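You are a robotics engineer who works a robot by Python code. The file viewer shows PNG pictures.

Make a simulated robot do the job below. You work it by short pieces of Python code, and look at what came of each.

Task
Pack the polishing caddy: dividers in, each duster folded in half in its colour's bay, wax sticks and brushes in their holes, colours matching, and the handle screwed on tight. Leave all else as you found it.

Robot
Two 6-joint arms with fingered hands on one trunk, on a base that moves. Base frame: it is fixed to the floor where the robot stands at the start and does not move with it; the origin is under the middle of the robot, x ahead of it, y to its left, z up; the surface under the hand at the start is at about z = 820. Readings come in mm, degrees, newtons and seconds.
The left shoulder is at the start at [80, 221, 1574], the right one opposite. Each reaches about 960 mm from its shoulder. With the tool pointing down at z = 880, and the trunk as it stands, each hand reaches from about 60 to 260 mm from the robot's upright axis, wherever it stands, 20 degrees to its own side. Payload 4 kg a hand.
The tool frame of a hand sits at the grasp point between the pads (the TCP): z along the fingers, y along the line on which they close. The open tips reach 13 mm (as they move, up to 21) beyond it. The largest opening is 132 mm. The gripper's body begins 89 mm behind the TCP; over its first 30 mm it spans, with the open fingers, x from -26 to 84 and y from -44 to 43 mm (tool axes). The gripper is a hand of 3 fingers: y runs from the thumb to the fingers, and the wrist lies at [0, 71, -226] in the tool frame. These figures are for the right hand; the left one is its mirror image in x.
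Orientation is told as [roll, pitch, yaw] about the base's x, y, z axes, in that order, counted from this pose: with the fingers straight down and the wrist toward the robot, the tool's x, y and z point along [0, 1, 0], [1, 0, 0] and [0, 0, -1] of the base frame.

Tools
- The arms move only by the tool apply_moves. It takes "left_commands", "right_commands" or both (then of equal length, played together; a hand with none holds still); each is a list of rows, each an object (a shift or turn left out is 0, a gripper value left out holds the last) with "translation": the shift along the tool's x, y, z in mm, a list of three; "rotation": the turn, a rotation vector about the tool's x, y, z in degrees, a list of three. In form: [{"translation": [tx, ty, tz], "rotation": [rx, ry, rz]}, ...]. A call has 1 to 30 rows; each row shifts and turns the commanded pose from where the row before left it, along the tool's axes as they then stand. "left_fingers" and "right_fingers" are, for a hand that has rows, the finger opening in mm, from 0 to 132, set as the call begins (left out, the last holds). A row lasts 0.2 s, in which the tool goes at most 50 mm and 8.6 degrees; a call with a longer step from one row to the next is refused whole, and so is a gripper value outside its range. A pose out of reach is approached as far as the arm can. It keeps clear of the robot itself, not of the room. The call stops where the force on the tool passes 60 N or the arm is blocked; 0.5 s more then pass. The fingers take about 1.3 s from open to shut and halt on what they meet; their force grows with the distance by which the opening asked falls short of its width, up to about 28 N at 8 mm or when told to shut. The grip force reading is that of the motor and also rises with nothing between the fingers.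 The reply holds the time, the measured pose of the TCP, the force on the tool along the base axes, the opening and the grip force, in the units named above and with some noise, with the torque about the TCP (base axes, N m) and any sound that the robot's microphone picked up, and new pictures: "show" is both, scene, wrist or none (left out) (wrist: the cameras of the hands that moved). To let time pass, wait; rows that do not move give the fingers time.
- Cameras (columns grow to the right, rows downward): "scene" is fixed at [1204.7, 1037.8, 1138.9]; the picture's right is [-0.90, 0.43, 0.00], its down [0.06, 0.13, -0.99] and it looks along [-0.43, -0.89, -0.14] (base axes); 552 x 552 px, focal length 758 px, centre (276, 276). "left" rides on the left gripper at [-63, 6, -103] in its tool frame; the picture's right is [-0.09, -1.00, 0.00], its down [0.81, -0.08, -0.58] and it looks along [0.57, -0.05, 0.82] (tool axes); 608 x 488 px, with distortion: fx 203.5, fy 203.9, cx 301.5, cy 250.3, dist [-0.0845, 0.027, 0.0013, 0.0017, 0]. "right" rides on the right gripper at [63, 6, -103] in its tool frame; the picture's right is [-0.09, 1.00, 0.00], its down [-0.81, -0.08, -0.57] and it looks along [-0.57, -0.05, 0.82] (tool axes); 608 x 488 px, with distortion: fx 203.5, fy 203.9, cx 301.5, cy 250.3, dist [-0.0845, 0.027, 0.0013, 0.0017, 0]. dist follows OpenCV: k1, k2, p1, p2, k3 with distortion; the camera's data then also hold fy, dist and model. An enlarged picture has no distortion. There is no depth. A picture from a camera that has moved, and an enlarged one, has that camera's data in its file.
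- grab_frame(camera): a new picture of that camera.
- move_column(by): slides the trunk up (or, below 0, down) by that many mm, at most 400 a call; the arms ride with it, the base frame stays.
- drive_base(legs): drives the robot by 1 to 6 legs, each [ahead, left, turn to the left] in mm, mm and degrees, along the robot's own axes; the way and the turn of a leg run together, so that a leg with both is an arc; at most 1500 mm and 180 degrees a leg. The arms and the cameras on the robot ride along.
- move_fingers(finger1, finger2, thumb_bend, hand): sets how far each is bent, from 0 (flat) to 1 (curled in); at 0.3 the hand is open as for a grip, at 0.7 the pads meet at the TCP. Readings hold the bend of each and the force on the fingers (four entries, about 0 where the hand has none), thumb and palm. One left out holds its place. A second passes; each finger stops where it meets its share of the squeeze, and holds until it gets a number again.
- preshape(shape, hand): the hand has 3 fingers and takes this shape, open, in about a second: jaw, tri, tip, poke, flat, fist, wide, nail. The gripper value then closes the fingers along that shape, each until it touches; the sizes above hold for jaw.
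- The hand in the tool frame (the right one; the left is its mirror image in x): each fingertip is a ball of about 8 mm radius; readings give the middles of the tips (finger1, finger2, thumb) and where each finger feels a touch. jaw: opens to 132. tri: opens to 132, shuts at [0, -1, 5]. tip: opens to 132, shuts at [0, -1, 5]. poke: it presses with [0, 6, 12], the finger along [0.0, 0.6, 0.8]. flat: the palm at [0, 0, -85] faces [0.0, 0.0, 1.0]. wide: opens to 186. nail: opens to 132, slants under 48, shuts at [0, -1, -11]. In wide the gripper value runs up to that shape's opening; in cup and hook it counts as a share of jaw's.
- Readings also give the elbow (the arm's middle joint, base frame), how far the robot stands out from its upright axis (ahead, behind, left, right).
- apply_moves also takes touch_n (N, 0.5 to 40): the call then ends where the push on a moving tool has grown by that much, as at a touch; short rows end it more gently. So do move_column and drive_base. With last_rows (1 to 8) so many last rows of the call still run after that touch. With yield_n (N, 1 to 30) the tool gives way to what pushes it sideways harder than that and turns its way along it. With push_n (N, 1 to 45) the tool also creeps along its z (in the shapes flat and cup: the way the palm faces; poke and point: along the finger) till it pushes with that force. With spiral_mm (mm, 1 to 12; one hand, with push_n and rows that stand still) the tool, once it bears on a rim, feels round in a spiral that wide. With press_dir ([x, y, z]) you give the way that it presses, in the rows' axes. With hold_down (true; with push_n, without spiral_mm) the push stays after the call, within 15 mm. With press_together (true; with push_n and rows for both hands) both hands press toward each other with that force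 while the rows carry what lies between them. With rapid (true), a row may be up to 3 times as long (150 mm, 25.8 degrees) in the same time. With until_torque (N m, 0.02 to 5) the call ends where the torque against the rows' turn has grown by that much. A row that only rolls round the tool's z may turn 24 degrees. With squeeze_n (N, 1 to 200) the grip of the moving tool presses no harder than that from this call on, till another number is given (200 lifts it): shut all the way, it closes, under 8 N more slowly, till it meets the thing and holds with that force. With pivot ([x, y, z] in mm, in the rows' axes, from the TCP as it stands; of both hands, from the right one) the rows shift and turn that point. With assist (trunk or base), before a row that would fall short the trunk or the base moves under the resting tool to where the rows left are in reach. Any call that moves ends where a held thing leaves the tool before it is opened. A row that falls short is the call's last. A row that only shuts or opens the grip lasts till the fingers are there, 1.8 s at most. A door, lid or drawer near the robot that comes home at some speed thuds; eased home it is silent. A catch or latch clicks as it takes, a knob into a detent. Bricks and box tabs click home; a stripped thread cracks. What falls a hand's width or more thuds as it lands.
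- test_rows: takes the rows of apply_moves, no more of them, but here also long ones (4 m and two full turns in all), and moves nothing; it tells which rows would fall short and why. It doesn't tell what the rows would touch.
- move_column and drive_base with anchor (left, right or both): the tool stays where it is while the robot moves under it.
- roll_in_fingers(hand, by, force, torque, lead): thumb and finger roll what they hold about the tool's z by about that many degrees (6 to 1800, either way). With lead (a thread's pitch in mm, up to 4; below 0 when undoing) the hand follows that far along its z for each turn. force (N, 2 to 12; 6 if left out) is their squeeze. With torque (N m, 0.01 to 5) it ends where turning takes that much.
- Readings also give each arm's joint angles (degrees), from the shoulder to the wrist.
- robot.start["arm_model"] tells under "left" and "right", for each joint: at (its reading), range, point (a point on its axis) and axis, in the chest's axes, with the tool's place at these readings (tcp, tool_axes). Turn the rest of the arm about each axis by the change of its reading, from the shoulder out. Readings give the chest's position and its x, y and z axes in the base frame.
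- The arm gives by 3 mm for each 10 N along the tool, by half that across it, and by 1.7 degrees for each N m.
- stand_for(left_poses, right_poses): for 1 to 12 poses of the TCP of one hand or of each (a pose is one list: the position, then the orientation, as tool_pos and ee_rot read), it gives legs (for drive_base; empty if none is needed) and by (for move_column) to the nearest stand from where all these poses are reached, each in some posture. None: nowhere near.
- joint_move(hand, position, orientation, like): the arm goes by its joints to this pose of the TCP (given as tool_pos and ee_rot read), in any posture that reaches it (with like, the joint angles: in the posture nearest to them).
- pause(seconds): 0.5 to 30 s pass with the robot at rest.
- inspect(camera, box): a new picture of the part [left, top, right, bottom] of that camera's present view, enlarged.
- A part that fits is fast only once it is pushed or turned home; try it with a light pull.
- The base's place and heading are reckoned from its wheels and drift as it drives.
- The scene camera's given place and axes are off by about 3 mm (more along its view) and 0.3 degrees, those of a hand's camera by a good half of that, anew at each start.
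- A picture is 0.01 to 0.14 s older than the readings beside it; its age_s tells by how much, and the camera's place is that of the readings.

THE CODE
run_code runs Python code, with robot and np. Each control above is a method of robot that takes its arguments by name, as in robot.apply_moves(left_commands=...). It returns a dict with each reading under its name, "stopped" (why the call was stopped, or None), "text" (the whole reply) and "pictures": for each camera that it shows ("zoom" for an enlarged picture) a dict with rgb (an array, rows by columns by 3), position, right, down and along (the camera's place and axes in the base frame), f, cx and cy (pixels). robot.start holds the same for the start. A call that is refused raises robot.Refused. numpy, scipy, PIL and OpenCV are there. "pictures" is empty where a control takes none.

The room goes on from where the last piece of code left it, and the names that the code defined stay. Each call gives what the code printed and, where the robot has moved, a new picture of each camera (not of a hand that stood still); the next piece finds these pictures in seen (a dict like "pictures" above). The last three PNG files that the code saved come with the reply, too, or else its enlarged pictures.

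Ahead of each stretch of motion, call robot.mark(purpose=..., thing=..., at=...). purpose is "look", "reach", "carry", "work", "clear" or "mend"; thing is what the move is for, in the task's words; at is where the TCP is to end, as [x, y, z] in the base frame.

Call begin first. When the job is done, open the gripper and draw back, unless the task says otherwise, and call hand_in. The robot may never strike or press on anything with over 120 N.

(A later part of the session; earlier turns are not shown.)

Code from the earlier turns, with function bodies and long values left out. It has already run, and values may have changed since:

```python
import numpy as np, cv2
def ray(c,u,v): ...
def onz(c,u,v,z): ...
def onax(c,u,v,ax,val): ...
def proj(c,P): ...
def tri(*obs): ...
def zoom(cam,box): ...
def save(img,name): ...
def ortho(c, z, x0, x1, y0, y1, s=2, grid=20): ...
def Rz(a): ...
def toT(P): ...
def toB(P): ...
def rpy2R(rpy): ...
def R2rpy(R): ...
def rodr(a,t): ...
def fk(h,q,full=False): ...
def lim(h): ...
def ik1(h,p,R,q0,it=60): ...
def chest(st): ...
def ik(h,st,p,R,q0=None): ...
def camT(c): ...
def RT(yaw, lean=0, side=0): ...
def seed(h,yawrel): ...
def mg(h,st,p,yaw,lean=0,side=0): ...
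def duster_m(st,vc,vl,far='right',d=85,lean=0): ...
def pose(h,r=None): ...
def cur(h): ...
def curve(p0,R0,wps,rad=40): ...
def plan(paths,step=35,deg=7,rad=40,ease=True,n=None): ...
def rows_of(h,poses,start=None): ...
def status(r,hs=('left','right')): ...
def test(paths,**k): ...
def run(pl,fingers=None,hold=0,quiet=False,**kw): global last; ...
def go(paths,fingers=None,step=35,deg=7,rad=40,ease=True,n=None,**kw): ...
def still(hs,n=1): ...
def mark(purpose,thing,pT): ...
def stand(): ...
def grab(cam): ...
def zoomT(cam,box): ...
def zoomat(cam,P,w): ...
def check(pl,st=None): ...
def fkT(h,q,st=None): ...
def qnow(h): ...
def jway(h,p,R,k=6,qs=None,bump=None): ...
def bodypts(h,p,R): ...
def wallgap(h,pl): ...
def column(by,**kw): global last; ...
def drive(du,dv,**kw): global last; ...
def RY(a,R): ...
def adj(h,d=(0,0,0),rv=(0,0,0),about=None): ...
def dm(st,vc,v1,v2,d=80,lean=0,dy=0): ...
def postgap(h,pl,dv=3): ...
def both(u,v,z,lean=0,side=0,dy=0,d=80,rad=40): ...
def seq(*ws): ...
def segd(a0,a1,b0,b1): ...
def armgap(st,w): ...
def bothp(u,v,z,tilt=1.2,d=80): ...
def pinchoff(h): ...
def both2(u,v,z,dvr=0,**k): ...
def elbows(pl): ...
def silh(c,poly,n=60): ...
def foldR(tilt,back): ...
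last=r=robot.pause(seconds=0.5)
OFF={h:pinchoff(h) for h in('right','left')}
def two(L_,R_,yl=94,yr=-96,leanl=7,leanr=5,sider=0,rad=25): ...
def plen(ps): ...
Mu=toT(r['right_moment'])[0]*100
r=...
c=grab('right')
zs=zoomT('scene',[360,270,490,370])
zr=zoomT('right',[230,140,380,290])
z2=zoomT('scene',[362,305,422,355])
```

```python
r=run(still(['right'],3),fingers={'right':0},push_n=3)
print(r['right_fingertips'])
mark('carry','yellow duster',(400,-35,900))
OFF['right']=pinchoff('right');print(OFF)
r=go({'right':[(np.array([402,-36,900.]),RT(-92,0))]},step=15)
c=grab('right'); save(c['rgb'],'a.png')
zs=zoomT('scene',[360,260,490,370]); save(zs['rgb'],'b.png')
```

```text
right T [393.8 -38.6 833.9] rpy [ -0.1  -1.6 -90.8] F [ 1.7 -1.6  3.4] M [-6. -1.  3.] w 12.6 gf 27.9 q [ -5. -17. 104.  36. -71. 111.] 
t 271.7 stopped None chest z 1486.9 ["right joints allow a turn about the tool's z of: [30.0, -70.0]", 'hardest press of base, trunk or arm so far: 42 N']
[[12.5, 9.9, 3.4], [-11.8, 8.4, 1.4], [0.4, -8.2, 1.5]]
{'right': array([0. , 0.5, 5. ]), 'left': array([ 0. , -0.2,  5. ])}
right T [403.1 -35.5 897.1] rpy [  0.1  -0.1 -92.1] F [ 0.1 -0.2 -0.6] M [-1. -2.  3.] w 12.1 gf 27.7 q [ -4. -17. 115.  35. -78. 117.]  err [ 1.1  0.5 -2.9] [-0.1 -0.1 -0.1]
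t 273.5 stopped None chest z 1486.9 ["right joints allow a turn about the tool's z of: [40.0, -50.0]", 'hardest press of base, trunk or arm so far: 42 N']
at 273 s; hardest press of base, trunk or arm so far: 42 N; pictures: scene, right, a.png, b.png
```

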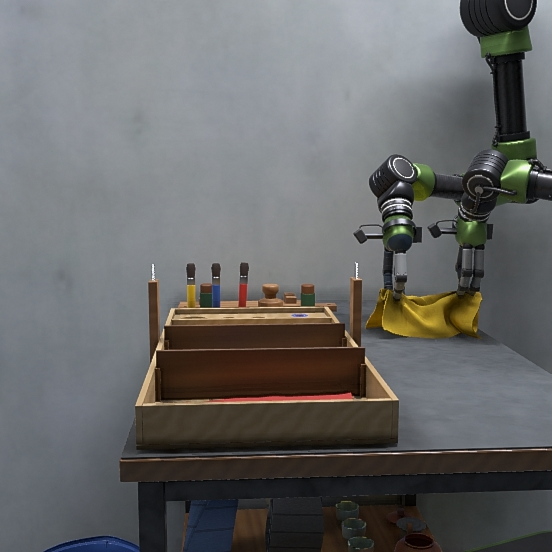

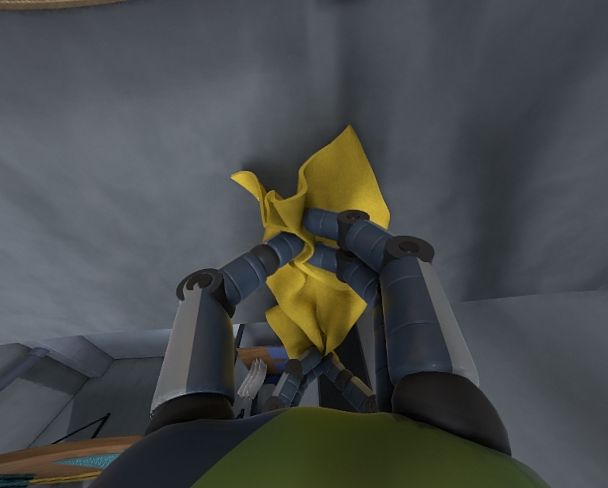

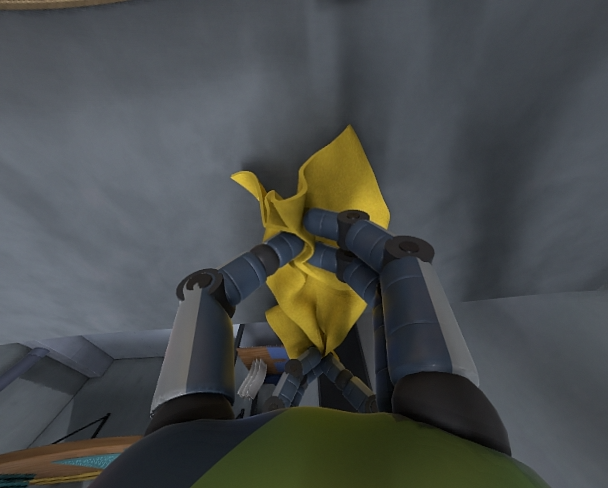

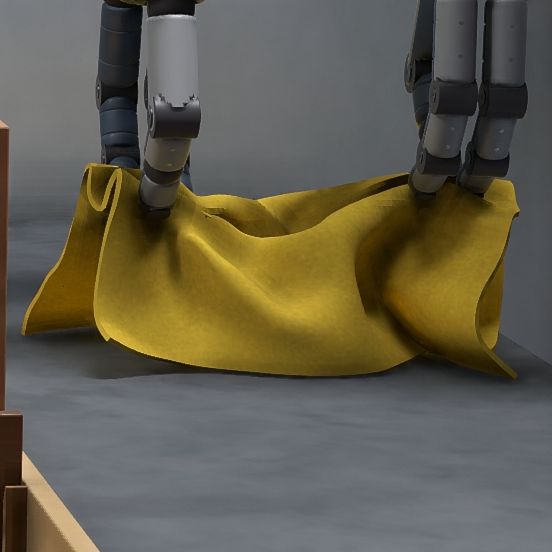

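```python
D=79
for ln in (10,16,22):
    W=seq(both(378,0,996,7,0,6,d=D),both(680,20,996,ln,0,6,d=D),both(680,70,945,ln,0,6,d=D),both(680,125,900,ln,0,6,d=D),both(680,175,864,ln,0,6,d=D),both(680,175,854,ln,0,6,d=D))
    pl=plan(W);print(ln);check(pl)
```

```text
10
right [30, 28, 25, 23, 25, 29, 29, 29, 30, 31, 33, 35, 39, 44, 50, 42, 27, -15, -33, -41] q end [ -9.  43.  29.  33. -43. 107.]
left [34, 31, 26, 23, 24, 26, 26, 26, 26, 27, 28, 30, 33, 35, 36, 37, 38, 39, 41, 42] q end [-16.  32.  45.  43. -73.  75.]
16
right [30, 28, 25, 23, 25, 29, 30, 31, 32, 34, 36, 38, 42, 48, 53, 50, 39, 16, -24, -34] q end [-10.  45.  22.  36. -35. 100.]
left [34, 31, 26, 23, 24, 27, 27, 28, 29, 30, 32, 34, 36, 38, 39, 40, 41, 42, 43, 44] q end [-16.  27.  52.  45. -71.  72.]
22
right [30, 28, 25, 23, 25, 29, 32, 33, 35, 37, 39, 42, 47, 52, 58, 56, 46, 31, -8, -22] q end [-11.  54.   2.  54. -22.  78.]
left [34, 31, 26, 23, 24, 27, 29, 30, 31, 33, 35, 38, 41, 43, 44, 44, 45, 46, 46, 48] q end [-16.  23.  58.  47. -67.  68.]
at 273 s; hardest press of base, trunk or arm so far: 42 N; pictures: none, as the robot has not moved
```

```python
D=77
mark('carry','yellow duster',(455,0,1005))
r=go(seq(both(378,0,1000,7,0,6,d=D)),step=25)
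c=grab('right'); save(c['rgb'],'a.png')
zs=zoomT('scene',[330,205,470,335]); save(zs['rgb'],'b.png')
```

```text
right T [ 454.6    1.8 1003.8] rpy [  7.2   0.4 -96. ] F [ 0.1 -0.7  0.7] M [ 1. -1.  3.] w 12.3 gf 28.2 q [ -9.  -9. 125.  28. -85. 129.]  err [ 0.2  1.4 -1.2] [-0.4 -0.2 -0. ]
left T [ 300.4   -0.3 1006.1] rpy [-6.9  0.7 95.7] F [ 0.5  0.5 -0.8] M [-3. -2. -1.] w 6.6 gf 28.0 q [-45. -10. 126.  32. -89. 124.]  err [ 0.1 -0.6  1.1] [ 0.   0.1 -0.3]
t 275.4 stopped None chest z 1486.9 ["left joints allow a turn about the tool's z of: [40.0, -40.0]", "right joints allow a turn about the tool's z of: [40.0, -40.0]", 'hardest press of base, trunk or arm so far: 42 N']
at 276 s; hardest press of base, trunk or arm so far: 42 N; pictures: scene, right, left, a.png, b.png
```

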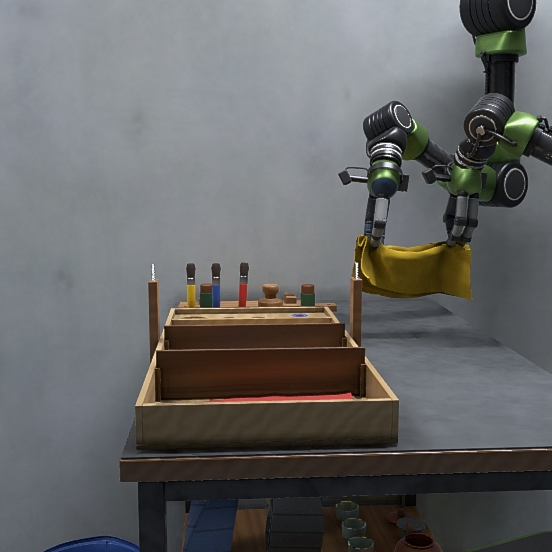

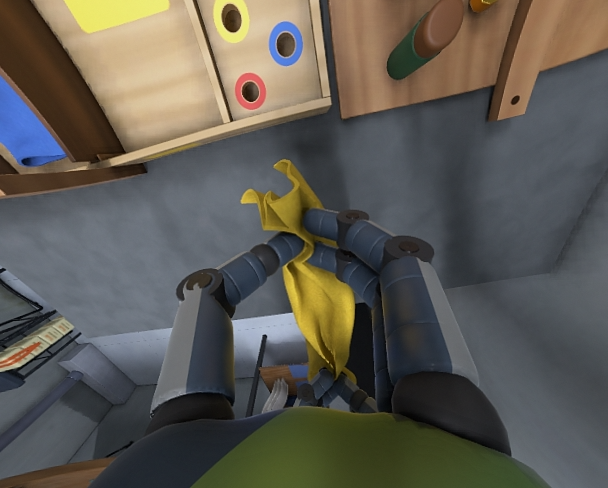

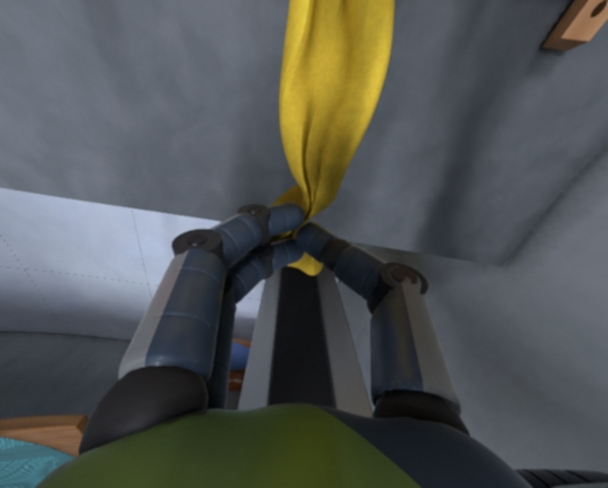

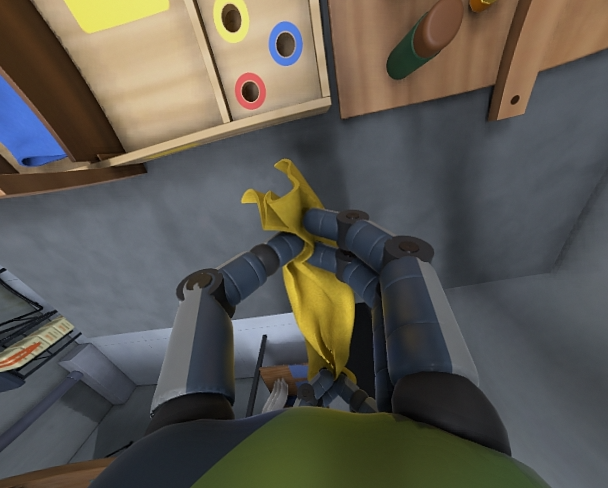

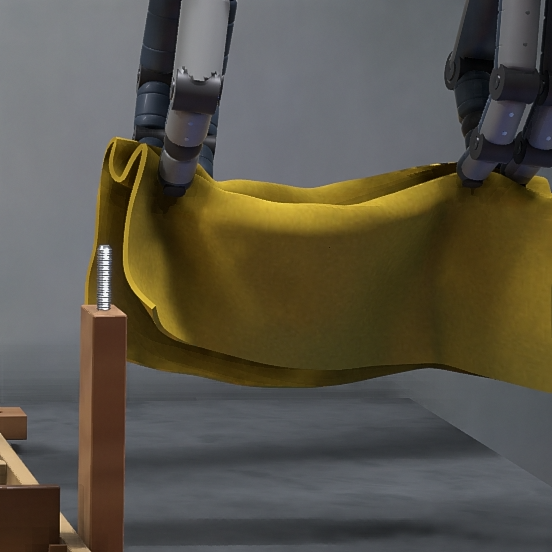

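```python
save(ortho(c,872,500,680,-80,260,3,20),'a.png')
for nm,px in (('red',(250,91)),('blue',(286,44)),('yel',(232,18))): print(nm,np.round(onz(c,*px,862),1))
z2=zoomT('scene',[345,225,485,310]); save(z2['rgb'],'b.png')
```

```text
red [566.   37.1 862. ]
blue [594.7  -7.6 862. ]
yel [622.2  37.  862. ]
at 277 s; hardest press of base, trunk or arm so far: 42 N; pictures: a.png, b.png
```

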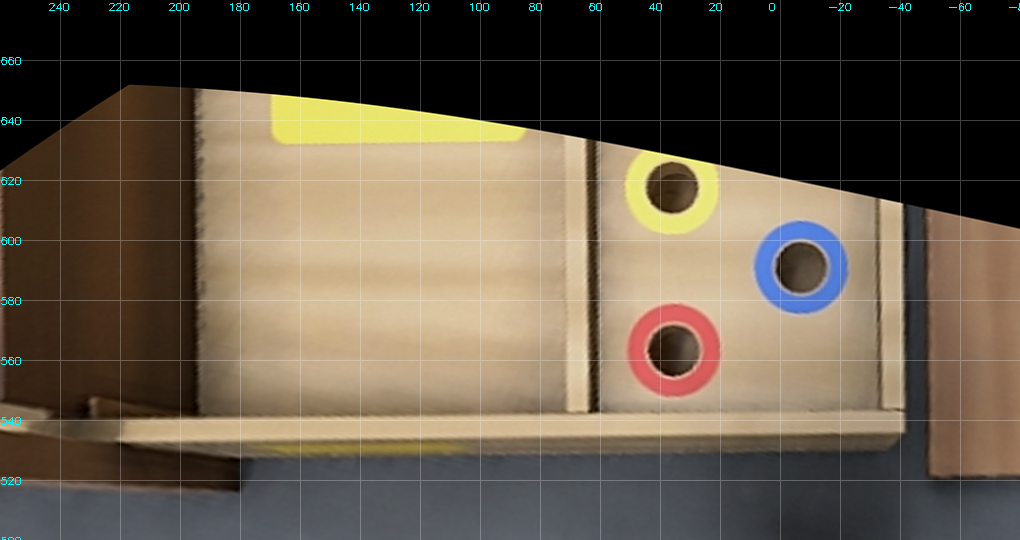

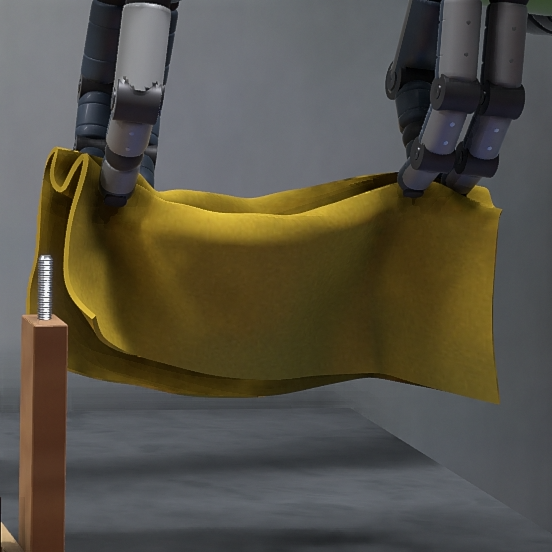

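```python
D=80
W=seq(both(685,22,1062,16,0,6,d=D))
pl=plan(W);check(pl)
mark('carry','yellow duster',(765,22,997))
r=run(pl)
r=column(-70)
W=seq(both(685,70,945,16,0,6,d=D),both(685,125,900,16,0,6,d=D),both(685,176,866,16,0,6,d=D),both(685,176,853,16,0,6,d=D))
pl=plan(W,step=20);check(pl);print(postgap('left',pl),postgap('right',pl))
c=grab('right'); save(c['rgb'],'a.png')
save(ortho(c,872,520,860,-200,260,2,20),'b.png')
```

```text
right [22, 24, 27, 27, 27, 27, 28, 29, 30, 32, 33, 34] q end [  4.  31.  81.  32. -81. 112.]
left [21, 24, 24, 24, 24, 24, 24, 25, 26, 27, 28, 29] q end [-32.  29.  84.  36. -86. 107.]
right T [ 765.3   24.2 1065.5] rpy [ 16.    1.5 -95.8] F [ 1.6 -0.7  0.5] M [0. 2. 0.] w 12.3 gf 28.3 q [  4.  32.  80.  32. -81. 112.]  err [ 1.6  1.7 -1.3] [-0.2 -0.1 -0. ]
left T [ 605.4   22.2 1067.5] rpy [-15.9   1.5  95.9] F [ 0.8  0.6 -1.4] M [3. 1. 0.] w 6.5 gf 28.1 q [-32.  30.  84.  35. -86. 107.]  err [ 1.8 -0.   0.7] [0.1 0.  0.1]
t 280.5 stopped None chest z 1485.4 ["left joints allow a turn about the tool's z of: [50.0, -60.0]", "right joints allow a turn about the tool's z of: [50.0, -60.0]", 'hardest press of base, trunk or arm so far: 42 N']
left T [604.6  21.8 998.6] rpy [-15.9   1.5  95.9] F [-0.2  0.6 -0.7] M [-1.  4.  0.] w 6.5 gf 28.1 q [-32.  30.  84.  35. -87. 107.]  err [ 1.  -0.5  1.8] [0.1 0.  0.1]
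right T [765.2  25.1 996.4] rpy [ 16.1   1.5 -95.9] F [-0.8  0.  -0.4] M [-5.  4.  1.] w 12.3 gf 28.2 q [  4.  32.  81.  32. -81. 112.] 
t 281.9 stopped None chest z 1416.6 ['hardest press of base, trunk or arm so far: 42 N']
right [35, 37, 40, 42, 45, 48, 51, 54, 50, 44, 37, 30, 27] q end [-10.  47.  29.  36. -44. 103.]
left [29, 29, 30, 31, 31, 32, 32, 32, 33, 33, 33, 34, 35] q end [-16.  26.  67.  43. -80.  81.]
[160, 148, 134, 120, 107, 94, 77, 59, 41, 24, 7, -5, -10] [169, 159, 147, 134, 123, 111, 99, 88, 77, 67, 54, 47, 47]
at 282 s; hardest press of base, trunk or arm so far: 42 N; pictures: scene, right, left, a.png, b.png
```

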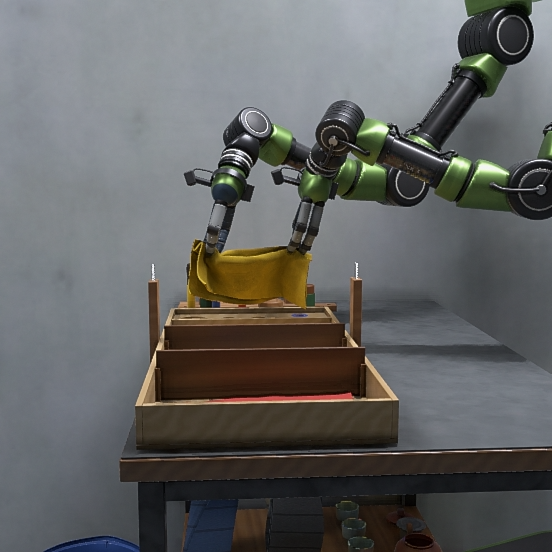

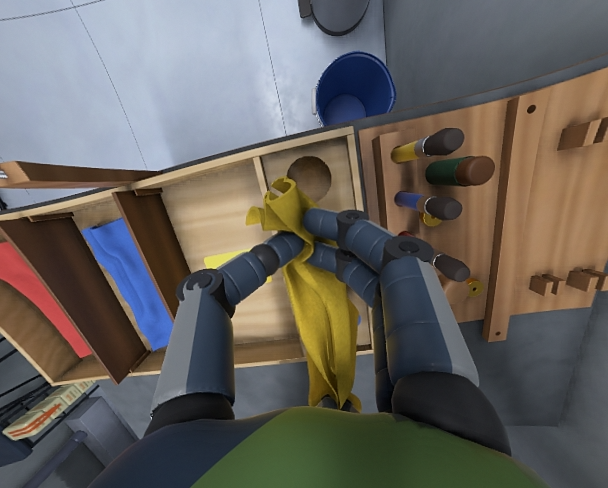

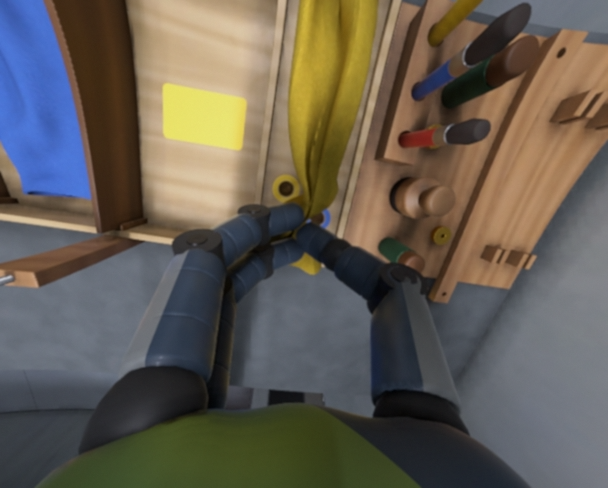

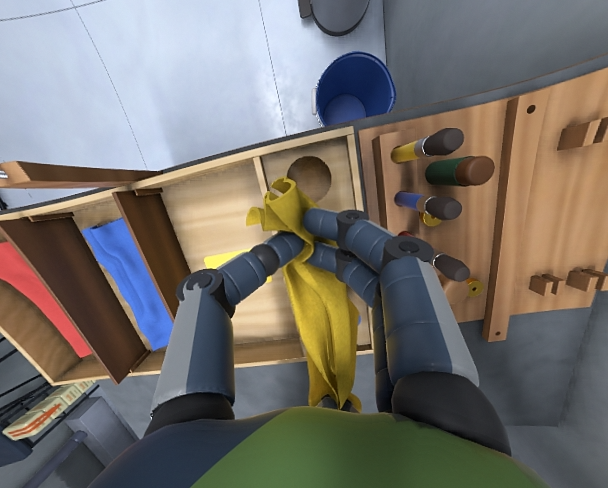

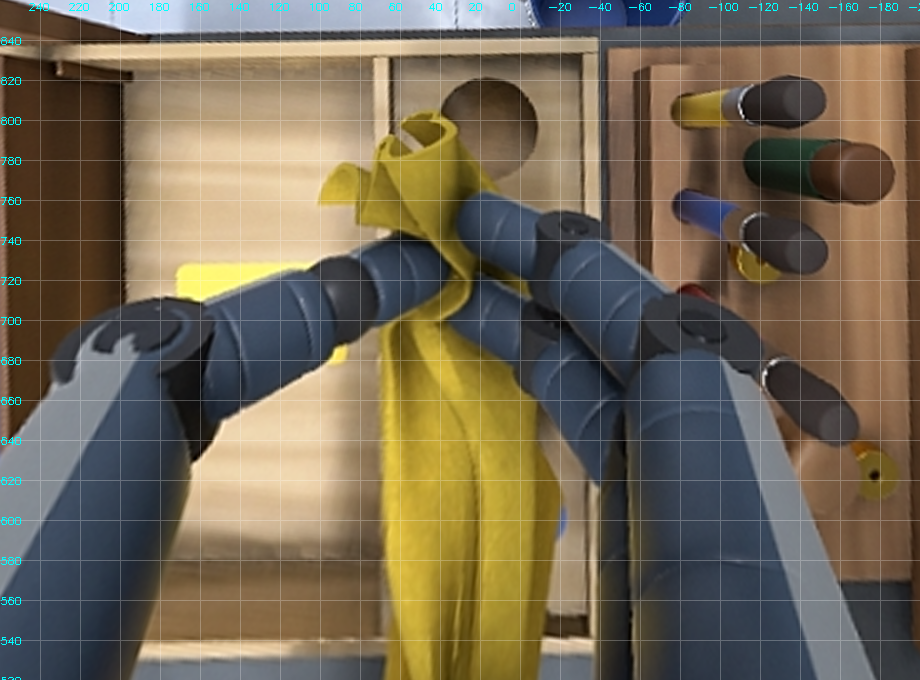

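```python
RK={'r1':c,'l1':grab('left')}
for ln,sd in ((6,0),(8,6),(6,10),(8,12),(10,12)):
    W=seq(both(688,70,945,ln,sd*.5,6,d=D),both(688,125,900,ln,sd,6,d=D),both(688,178,866,ln,sd,6,d=D),both(688,178,853,ln,sd,6,d=D))
    pl=plan(W,step=20);print(ln,sd);check(pl);print(postgap('left',pl),postgap('right',pl))
```

```text
6 0
right [35, 35, 37, 38, 41, 44, 45, 39, 32, 18, -13, -23, -26] q end [ -8.  52.  22.  36. -50. 107.]
left [28, 28, 27, 26, 26, 26, 27, 27, 28, 28, 29, 30, 31] q end [-16.  34.  55.  41. -84.  85.]
[160, 150, 136, 124, 111, 99, 86, 72, 57, 43, 30, 21, 17] [169, 158, 143, 129, 116, 104, 91, 79, 68, 56, 42, 33, 33]
8 6
right [35, 36, 38, 39, 42, 45, 48, 46, 40, 32, 19, -9, -13] q end [ -6.  61.   2.  54. -41.  87.]
left [28, 28, 27, 26, 26, 27, 28, 28, 29, 29, 30, 31, 32] q end [-18.  32.  59.  35. -83.  87.]
[160, 150, 137, 125, 114, 101, 89, 77, 64, 51, 35, 24, 21] [169, 159, 145, 132, 120, 108, 96, 85, 73, 62, 52, 46, 46]
6 10
right [35, 36, 37, 39, 41, 45, 48, 44, 38, 29, 10, -12, -16] q end [ -5.  60.   2.  60. -43.  84.]
left [28, 27, 26, 25, 25, 26, 27, 27, 28, 29, 30, 31, 32] q end [-20.  33.  57.  30. -83.  90.]
[160, 151, 139, 128, 116, 105, 93, 81, 68, 56, 45, 36, 33] [169, 159, 146, 133, 121, 109, 98, 87, 75, 63, 53, 47, 47]
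8 12
right [35, 36, 38, 40, 43, 46, 49, 47, 42, 35, 25, -3, -7] q end [ -5.  62.   2.  67. -41.  75.]
left [28, 28, 27, 26, 26, 27, 28, 28, 29, 30, 31, 32, 33] q end [-21.  31.  60.  29. -82.  89.]
[160, 151, 139, 128, 116, 105, 93, 81, 69, 56, 45, 36, 33] [169, 159, 147, 134, 123, 112, 100, 89, 77, 66, 55, 50, 50]
10 12
right [35, 37, 39, 41, 44, 47, 50, 50, 45, 39, 31, 20, 10] q end [ -5.  54.  12.  61. -44.  83.]
left [29, 28, 27, 27, 27, 28, 29, 29, 30, 31, 32, 33, 34] q end [-21.  30.  62.  29. -81.  88.]
[160, 151, 139, 127, 116, 104, 92, 80, 68, 55, 43, 32, 29] [169, 160, 147, 135, 124, 112, 101, 90, 78, 67, 57, 52, 52]
at 282 s; hardest press of base, trunk or arm so far: 42 N; pictures: none, as the robot has not moved
```

```python
ln,sd=12,12
W=seq(both(687,70,945,ln+1,sd*.5,6,d=D),both(687,125,900,ln,sd,6,d=D),both(687,180,864,ln,sd,6,d=D))
pl=plan(W,step=16);check(pl);print(postgap('left',pl),postgap('right',pl))
mark('carry','yellow duster',(767,180,868))
r=run(pl)
c=grab('right'); save(c['rgb'],'a.png')
save(ortho(c,830,520,860,40,260,2.6,20),'b.png')
```

```text
right [35, 37, 39, 41, 43, 45, 48, 50, 53, 52, 47, 43, 37, 32, 29] q end [ -5.  46.  31.  53. -48.  94.]
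left [29, 29, 28, 28, 28, 29, 29, 29, 30, 30, 31, 32, 32, 33, 33] q end [-21.  28.  67.  29. -82.  88.]
[161, 153, 143, 133, 123, 113, 104, 94, 85, 75, 64, 54, 43, 33, 28] [170, 162, 153, 143, 134, 125, 116, 107, 98, 88, 79, 70, 61, 55, 53]
right T [766.1 179.2 868.9] rpy [ 10.9  13.1 -96.2] F [-0.3 -0.1  0.1] M [-3. -0.  1.] w 12.2 gf 28.8 q [ -6.  46.  32.  52. -48.  94.]  err [ 0.1 -0.3  0. ] [-0.1 -0.2 -0.2]
left T [607.4 180.3 869.1] rpy [-13.5 -10.7  96. ] F [-0.7  0.7  0.2] M [-3. -2.  3.] w 6.5 gf 28.2 q [-20.  28.  67.  29. -82.  88.]  err [1.4 1.1 0.3] [ 0.  -0.3 -0. ]
t 286.6 stopped None chest z 1416.5 ["left joints allow a turn about the tool's z of: [110.0, -70.0]", "right joints allow a turn about the tool's z of: [40.0, -10.0]", 'hardest press of base, trunk or arm so far: 42 N']
at 287 s; hardest press of base, trunk or arm so far: 42 N; pictures: scene, right, left, a.png, b.png
```

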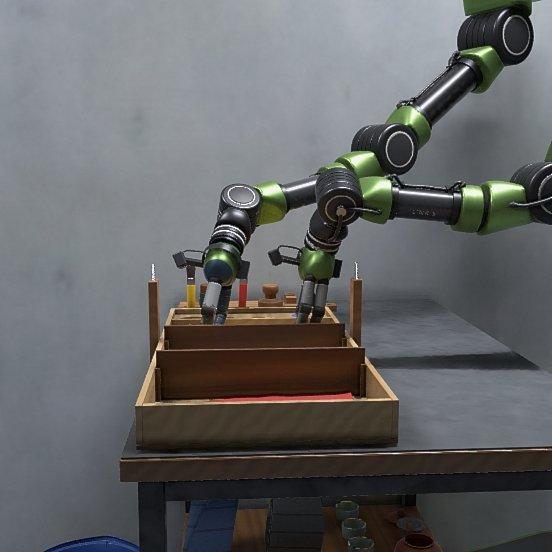

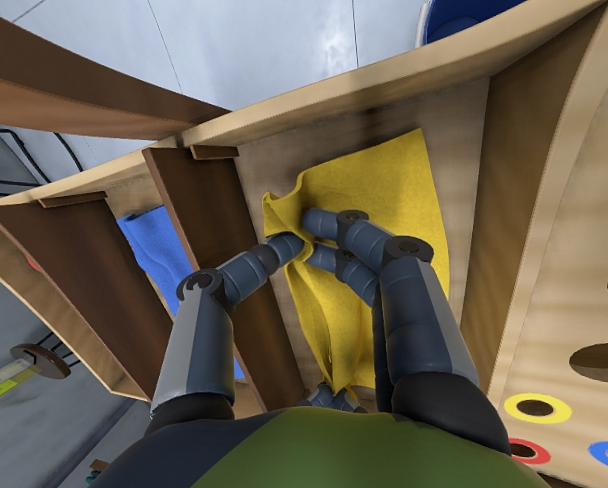

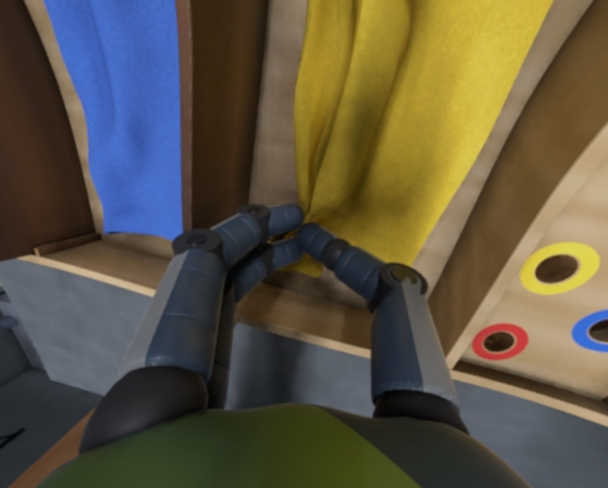

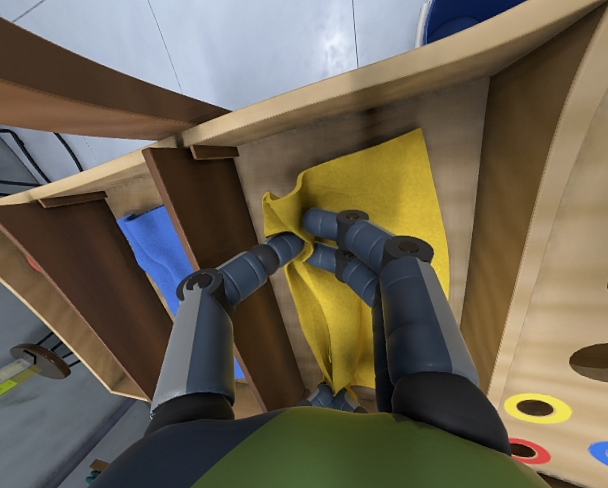

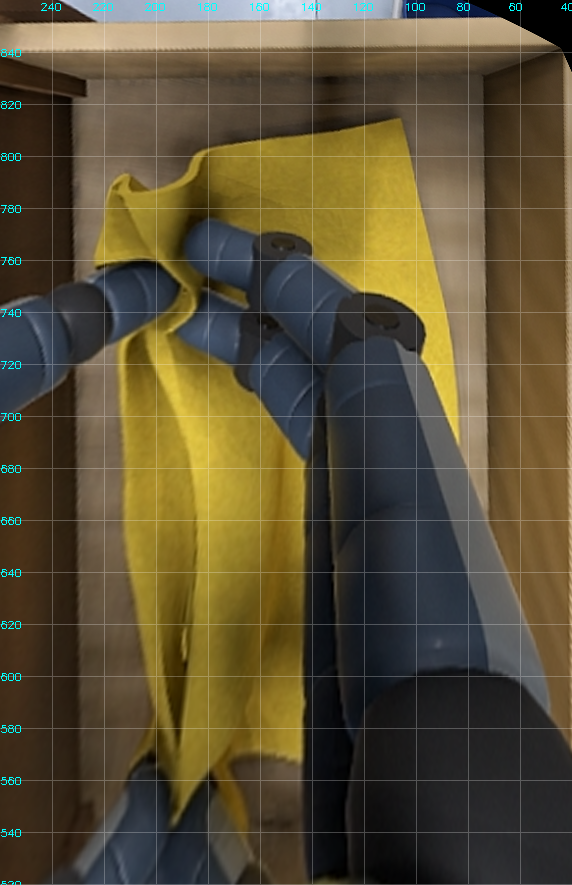

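```python
r=go(seq(both(687,181,856,12,12,6,d=D)),step=8,quiet=True)
mark('clear','yellow duster',(762,172,935))
W=seq(both(687,181,858,12,12,6,d=D,rad=2),both(684,174,930,13,10,6,d=D))
pl=plan(W,step=14)
pl={h:[cur(h)]*2+p for h,p in pl.items()}
r=run(pl,fingers={'left':26,'right':30})
c=grab('right'); save(c['rgb'],'a.png')
save(ortho(c,830,520,860,40,260,2.6,20),'b.png')
```

```text
right T [761.4 172.5 933.8] rpy [ 11.6  11.4 -96. ] F [ 0.  -0.1 -0.4] M [-1. -1.  0.] w 30.7 gf 0.0 q [ -6.  40.  54.  41. -59. 110.]  err [-1.6 -1.1 -1.1] [0.1 0.3 0. ]
left T [604.7 173.7 935.3] rpy [-14.   -8.6  96. ] F [-0.2  0.1 -0.1] M [ 1. -1.  0.] w 26.9 gf 0.1 q [-20.  28.  78.  30. -91.  93.]  err [1.9 0.3 0.5] [ 0.  -0.   0.1]
t 291.2 stopped None chest z 1416.5 ["left joints allow a turn about the tool's z of: [50.0, -70.0]", "right joints allow a turn about the tool's z of: [40.0, -50.0]", 'hardest press of base, trunk or arm so far: 42 N']
at 291 s; hardest press of base, trunk or arm so far: 42 N; pictures: scene, right, left, a.png, b.png
```

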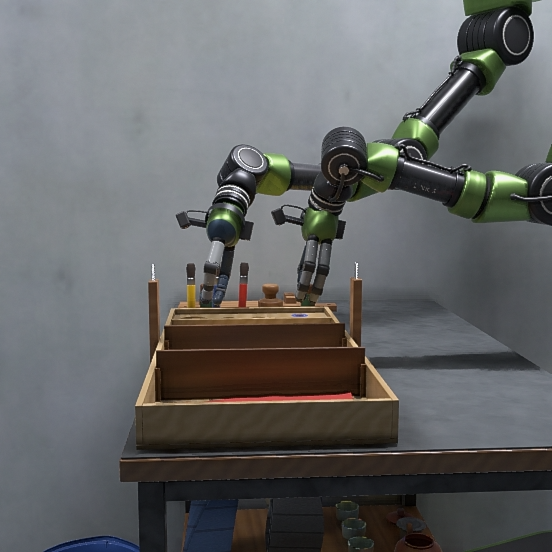

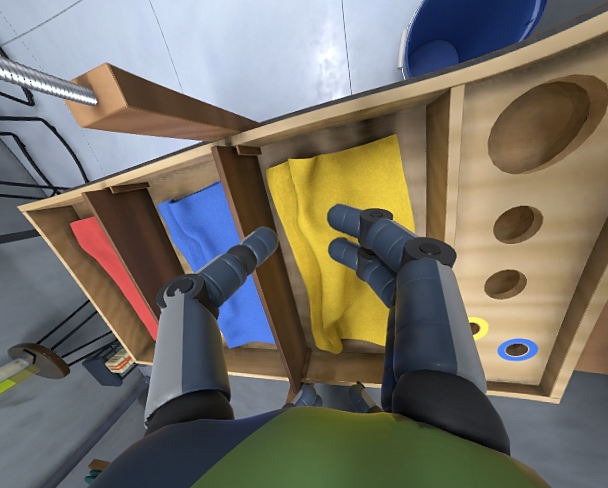

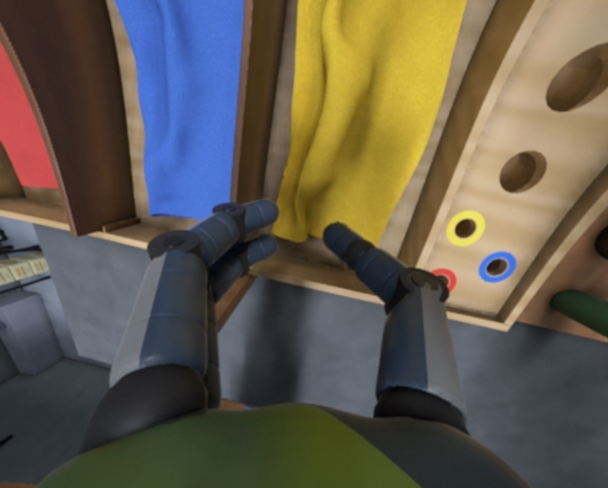

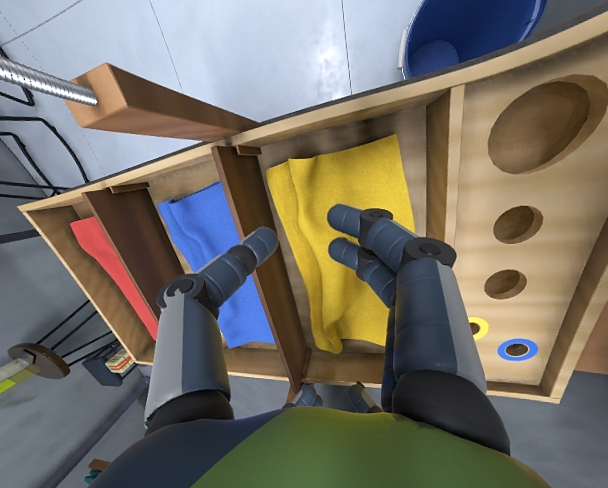

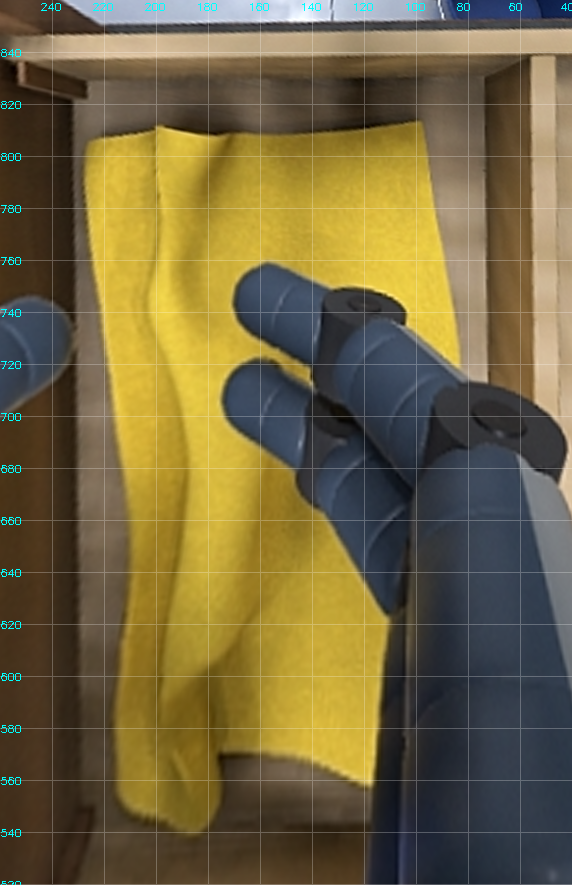

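```python
RK['r2']=c;RK['l2']=cl=grab('left')
z1=zoomT('right',[255,115,415,235]); save(z1['rgb'],'a.png')
z2=zoomT('right',[290,270,410,370]); save(z2['rgb'],'b.png')
save(ortho(cl,830,520,760,40,260,3,20),'c.png')
```

```text
at 291 s; hardest press of base, trunk or arm so far: 42 N; pictures: a.png, b.png, c.png
```

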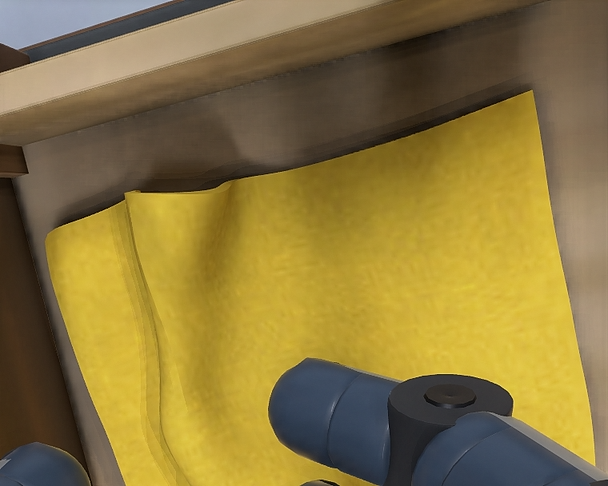

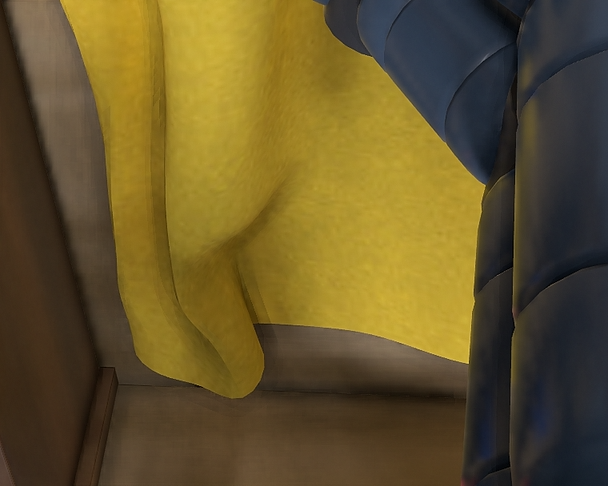

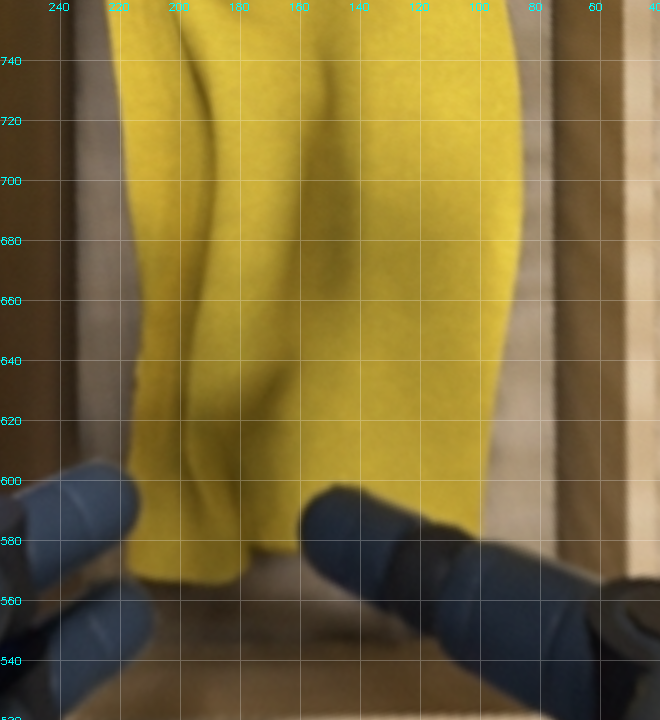

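```python
st=stand()
def ev(st,poses,h):
    q=qnow(h);out=[]
    for p,y,l,s in poses:
        q,e,m=ik(h,st,np.array(p,float),RT(y,l,s),q);out.append(round(m) if e<1 else -round(e))
    return out
for vb in (-45,30,100):
  for cz in (1416,1380,1340):
    s2=(st[0],vb,st[2],cz)
    print(vb,cz,ev(s2,[((778,130,900),-90,0,0),((778,130,838),-90,0,0),((778,90,1060),-90,0,0),((778,205,915),-90,0,0),((778,150,845),-90,0,0)],'right'),
      ev(s2,[((607,135,900),90,0,0),((607,135,838),90,0,0),((607,90,1060),90,0,0),((607,205,915),90,0,0),((607,150,845),90,0,0)],'left'))
# knuckle profile from picture (w=30)
p,R=pose('right')
for px in [(432,250),(455,250),(412,232),(392,212),(345,207),(182,290),(158,296),(200,272),(240,245)]:
    for x in (22,) if px[0]>300 else (11,):
        a=onz(RK['r2'],*px,800)-RK['r2']['position'];a=R.T@a;o=R.T@(RK['r2']['position']-p)
        print(px,np.round(o+a*(x-o[0])/a[0],1))
```

```text
-45 1416 [-18, -46, 25, -45, -50] [22, 33, 7, 17, 30]
-45 1380 [-2, -32, -427, -294, -320] [18, 26, 4, 12, 24]
-45 1340 [30, -13, -426, -312, -316] [13, 21, 1, 8, 19]
30 1416 [29, -17, 18, -13, -24] [27, 32, 12, 21, 35]
30 1380 [36, -1, 14, 21, -5] [23, 31, 9, 16, 29]
30 1340 [31, 34, 11, 34, 31] [18, 25, 6, 12, 23]
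100 1416 [35, -2, 12, 33, -3] [33, 23, 18, 25, 30]
100 1380 [29, 34, 9, 35, 33] [28, 37, 15, 21, 35]
100 1340 [24, 32, 6, 30, 33] [23, 31, 11, 16, 29]
(432, 250) [ 22.   45.7 -49.3]
(455, 250) [ 22.   52.9 -50.2]
(412, 232) [ 22.   44.4 -37.3]
(392, 212) [ 22.   43.4 -19.3]
(345, 207) [22.  23.8 -9.9]
(182, 290) [ 11.  -45.2 -48.7]
(158, 296) [ 11.  -54.1 -51.3]
(200, 272) [ 11.  -42.  -38.4]
(240, 245) [ 11.  -29.  -19.5]
at 291 s; hardest press of base, trunk or arm so far: 42 N; pictures: none, as the robot has not moved
```

```python
def ev(st,poses,h):
    q=qnow(h);out=[]
    for p,y,l,s in poses:
        q2,e,m=ik(h,st,np.array(p,float),RT(y,l,s),q);out.append(round(m) if e<1 else -round(e))
        if e<1 and m>12:q=q2
    return out,np.round(q)
for vb,cz in ((-45,1340),(-45,1310),(-45,1280),(0,1340),(0,1310)):
  for l in (0,4):
    s2=(st[0],vb,st[2],cz)
    print(vb,cz,l,ev(s2,[((775,130,900),-90,l,0),((775,130,838),-90,l,0),((775,90,1060),-90,14,0),((775,205,915),-90,10,0),((775,150,845),-90,8,0)],'right'),
      ev(s2,[((607,135,900),90,l,0),((607,135,838),90,l,0),((607,90,1060),90,14,0),((607,205,915),90,10,0),((607,150,845),90,8,0)],'left'))
print(last['text'])
```

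```text
-45 1340 0 ([32, -9, 21, 35, 31], array([ -5.,  51.,  33.,  36., -63., 104.])) ([13, 21, 6, 12, 22], array([-19.,  33.,  67.,  41., -93.,  89.]))
-45 1340 4 ([40, 24, 21, 35, 31], array([ -5.,  51.,  33.,  36., -63., 104.])) ([14, 22, 6, 12, 22], array([-19.,  33.,  67.,  41., -93.,  89.]))
-45 1310 0 ([36, 21, 18, 40, 39], array([ -5.,  50.,  41.,  34., -68., 108.])) ([10, 17, 4, 9, 18], array([-19.,  33.,  71.,  41., -97.,  92.]))
-45 1310 4 ([36, 35, 18, 40, 39], array([ -5.,  50.,  41.,  34., -68., 108.])) ([11, 18, 4, 9, 18], array([-19.,  33.,  71.,  41., -97.,  92.]))
-45 1280 0 ([32, 32, 16, 41, 42], array([ -5.,  49.,  47.,  33., -73., 111.])) ([7, 13, 1, 6, 15], array([ -19.,   34.,   74.,   41., -100.,   95.]))
-45 1280 4 ([32, 40, 16, 41, 42], array([ -5.,  49.,  47.,  33., -73., 111.])) ([8, 15, 1, 6, 15], array([ -19.,   34.,   74.,   41., -100.,   95.]))
0 1340 0 ([34, 28, 17, 43, 43], array([ -2.,  45.,  45.,  36., -70., 104.])) ([16, 23, 9, 14, 24], array([-23.,  33.,  67.,  40., -91.,  92.]))
0 1340 4 ([34, 38, 17, 43, 43], array([ -2.,  45.,  45.,  36., -70., 104.])) ([17, 25, 9, 14, 24], array([-23.,  33.,  67.,  40., -91.,  92.]))
0 1310 0 ([30, 37, 15, 39, 41], array([ -2.,  45.,  51.,  35., -74., 107.])) ([13, 20, 6, 11, 21], array([-23.,  33.,  71.,  40., -94.,  95.]))
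0 1310 4 ([31, 39, 15, 39, 41], array([ -2.,  45.,  51.,  35., -74., 107.])) ([14, 21, 6, 11, 21], array([-23.,  33.,  71.,  40., -94.,  95.]))
time_s: 291.2
left_tool_pos: [626.1, -62.2, 935.3]
left_ee_rot: [-14.0, -8.6, 74.3]
left_ft_force: [-0.1, 0.2, -0.1]
left_moment: [0.01, -0.01, 0.0]
left_grip_width: 26.9
left_grip_force: 0.1
left_shape: jaw
left_bend: [0.62, 0.62, 0.62]
left_finger forces: [0.0, 0.0, 0.0, 0.0, 0.0, 0.0]
left_fingertips: [[-11.2, 20.9, 5.5], [12.4, 21.0, 5.3], [0.0, -22.8, 3.3]]
left_joint angles: [-20.3, 28.1, 0.0, 78.5, 30.5, -91.0, 93.1]
left_elbow: [259.6, 107.7, 1102.3]
right_tool_pos: [771.2, -121.2, 933.8]
right_ee_rot: [11.6, 11.4, -117.7]
right_ft_force: [0.0, -0.1, -0.4]
right_moment: [-0.01, -0.01, 0.0]
right_grip_width: 30.7
right_grip_force: 0.0
right_shape: jaw
right_bend: [0.61, 0.61, 0.6]
right_finger forces: [0.0, 0.1, 0.1, 0.0, 0.1, 0.1]
right_fingertips: [[11.1, 23.5, 6.0], [-11.9, 23.3, 4.4], [0.4, -24.6, 3.8]]
right_joint angles: [-5.8, 40.0, 0.0, 54.0, 41.1, -58.7, 109.8]
right_elbow: [332.5, -235.0, 1152.1]
left joints allow a turn about the tool's z of: [50.0, -70.0]
right joints allow a turn about the tool's z of: [40.0, -50.0]
trunk travel left (down, up): [-669.0, 171.0]
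robot x, y, heading: [-12.2, -43.7, 0.2]
stands out: [832.0, 290.0, 312.0, 300.0]
chest position: [-10.6, -43.4, 1416.5]
chest axes: [[1.0, 0.004, -0.0035], [-0.004, 1.0, 0.0003], [0.0035, -0.0003, 1.0]]
hardest press of base, trunk or arm so far: 42 N
at 291 s; hardest press of base, trunk or arm so far: 42 N; pictures: none, as the robot has not moved
```

```python
RR,RL=RT(-90,4,2.5),RT(90,4,2.5)
mark('mend','yellow duster',(775,131,840))
r=go({'right':[(np.array([775,132,938.]),RR)],'left':[(np.array([607,135,938.]),RL)]},fingers={'left':46,'right':46},step=15,deg=4)
r=column(-75)
c=grab('right'); save(c['rgb'],'a.png')
cl=grab('left')
save(ortho(c,829,700,850,50,240,3.5,20),'b.png');save(ortho(cl,829,530,680,50,240,3.5,20),'c.png')
```

```text
right T [775.3 131.2 937.4] rpy [  4.1   2.5 -90. ] F [-0.4 -0.5  0.2] M [-1. -1. -6.] w 45.4 gf 0.1 q [ -2.  51.  38.  39. -70. 105.]  err [ 0.3 -0.8 -0.6] [ 0.  -0.1 -0. ]
left T [606.9 136.  940.3] rpy [-4.  -2.4 90. ] F [ 0.4 -0.3 -0.5] M [ 2. -0.  4.] w 45.5 gf 0.1 q [-21.  36.  66.  38. -97.  94.]  err [-0.1  1.   2.3] [-0.1 -0.   0. ]
t 292.9 stopped None chest z 1416.5 ["left joints allow a turn about the tool's z of: [40.0, -70.0]", "right joints allow a turn about the tool's z of: [50.0, -10.0]", 'hardest press of base, trunk or arm so far: 42 N']
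left T [609.  135.7 865. ] rpy [-4.1 -2.5 90. ] F [0.3 0.3 0.1] M [ 2. -2.  3.] w 45.5 gf 0.1 q [-21.  36.  66.  38. -97.  94.]  err [2.  0.7 2. ] [ 0.  -0.1 -0. ]
right T [775.9 131.9 862.7] rpy [  4.1   2.4 -90.1] F [-0.3  0.5 -0.7] M [ 1.  1. -2.] w 45.4 gf 0.2 q [ -2.  51.  38.  39. -70. 105.]  err [ 0.9 -0.1 -0.3] [-0.1 -0.1 -0.1]
t 294.3 stopped None chest z 1342.3 ['hardest press of base, trunk or arm so far: 42 N']
at 294 s; hardest press of base, trunk or arm so far: 42 N; pictures: scene, right, left, a.png, b.png, c.png
```

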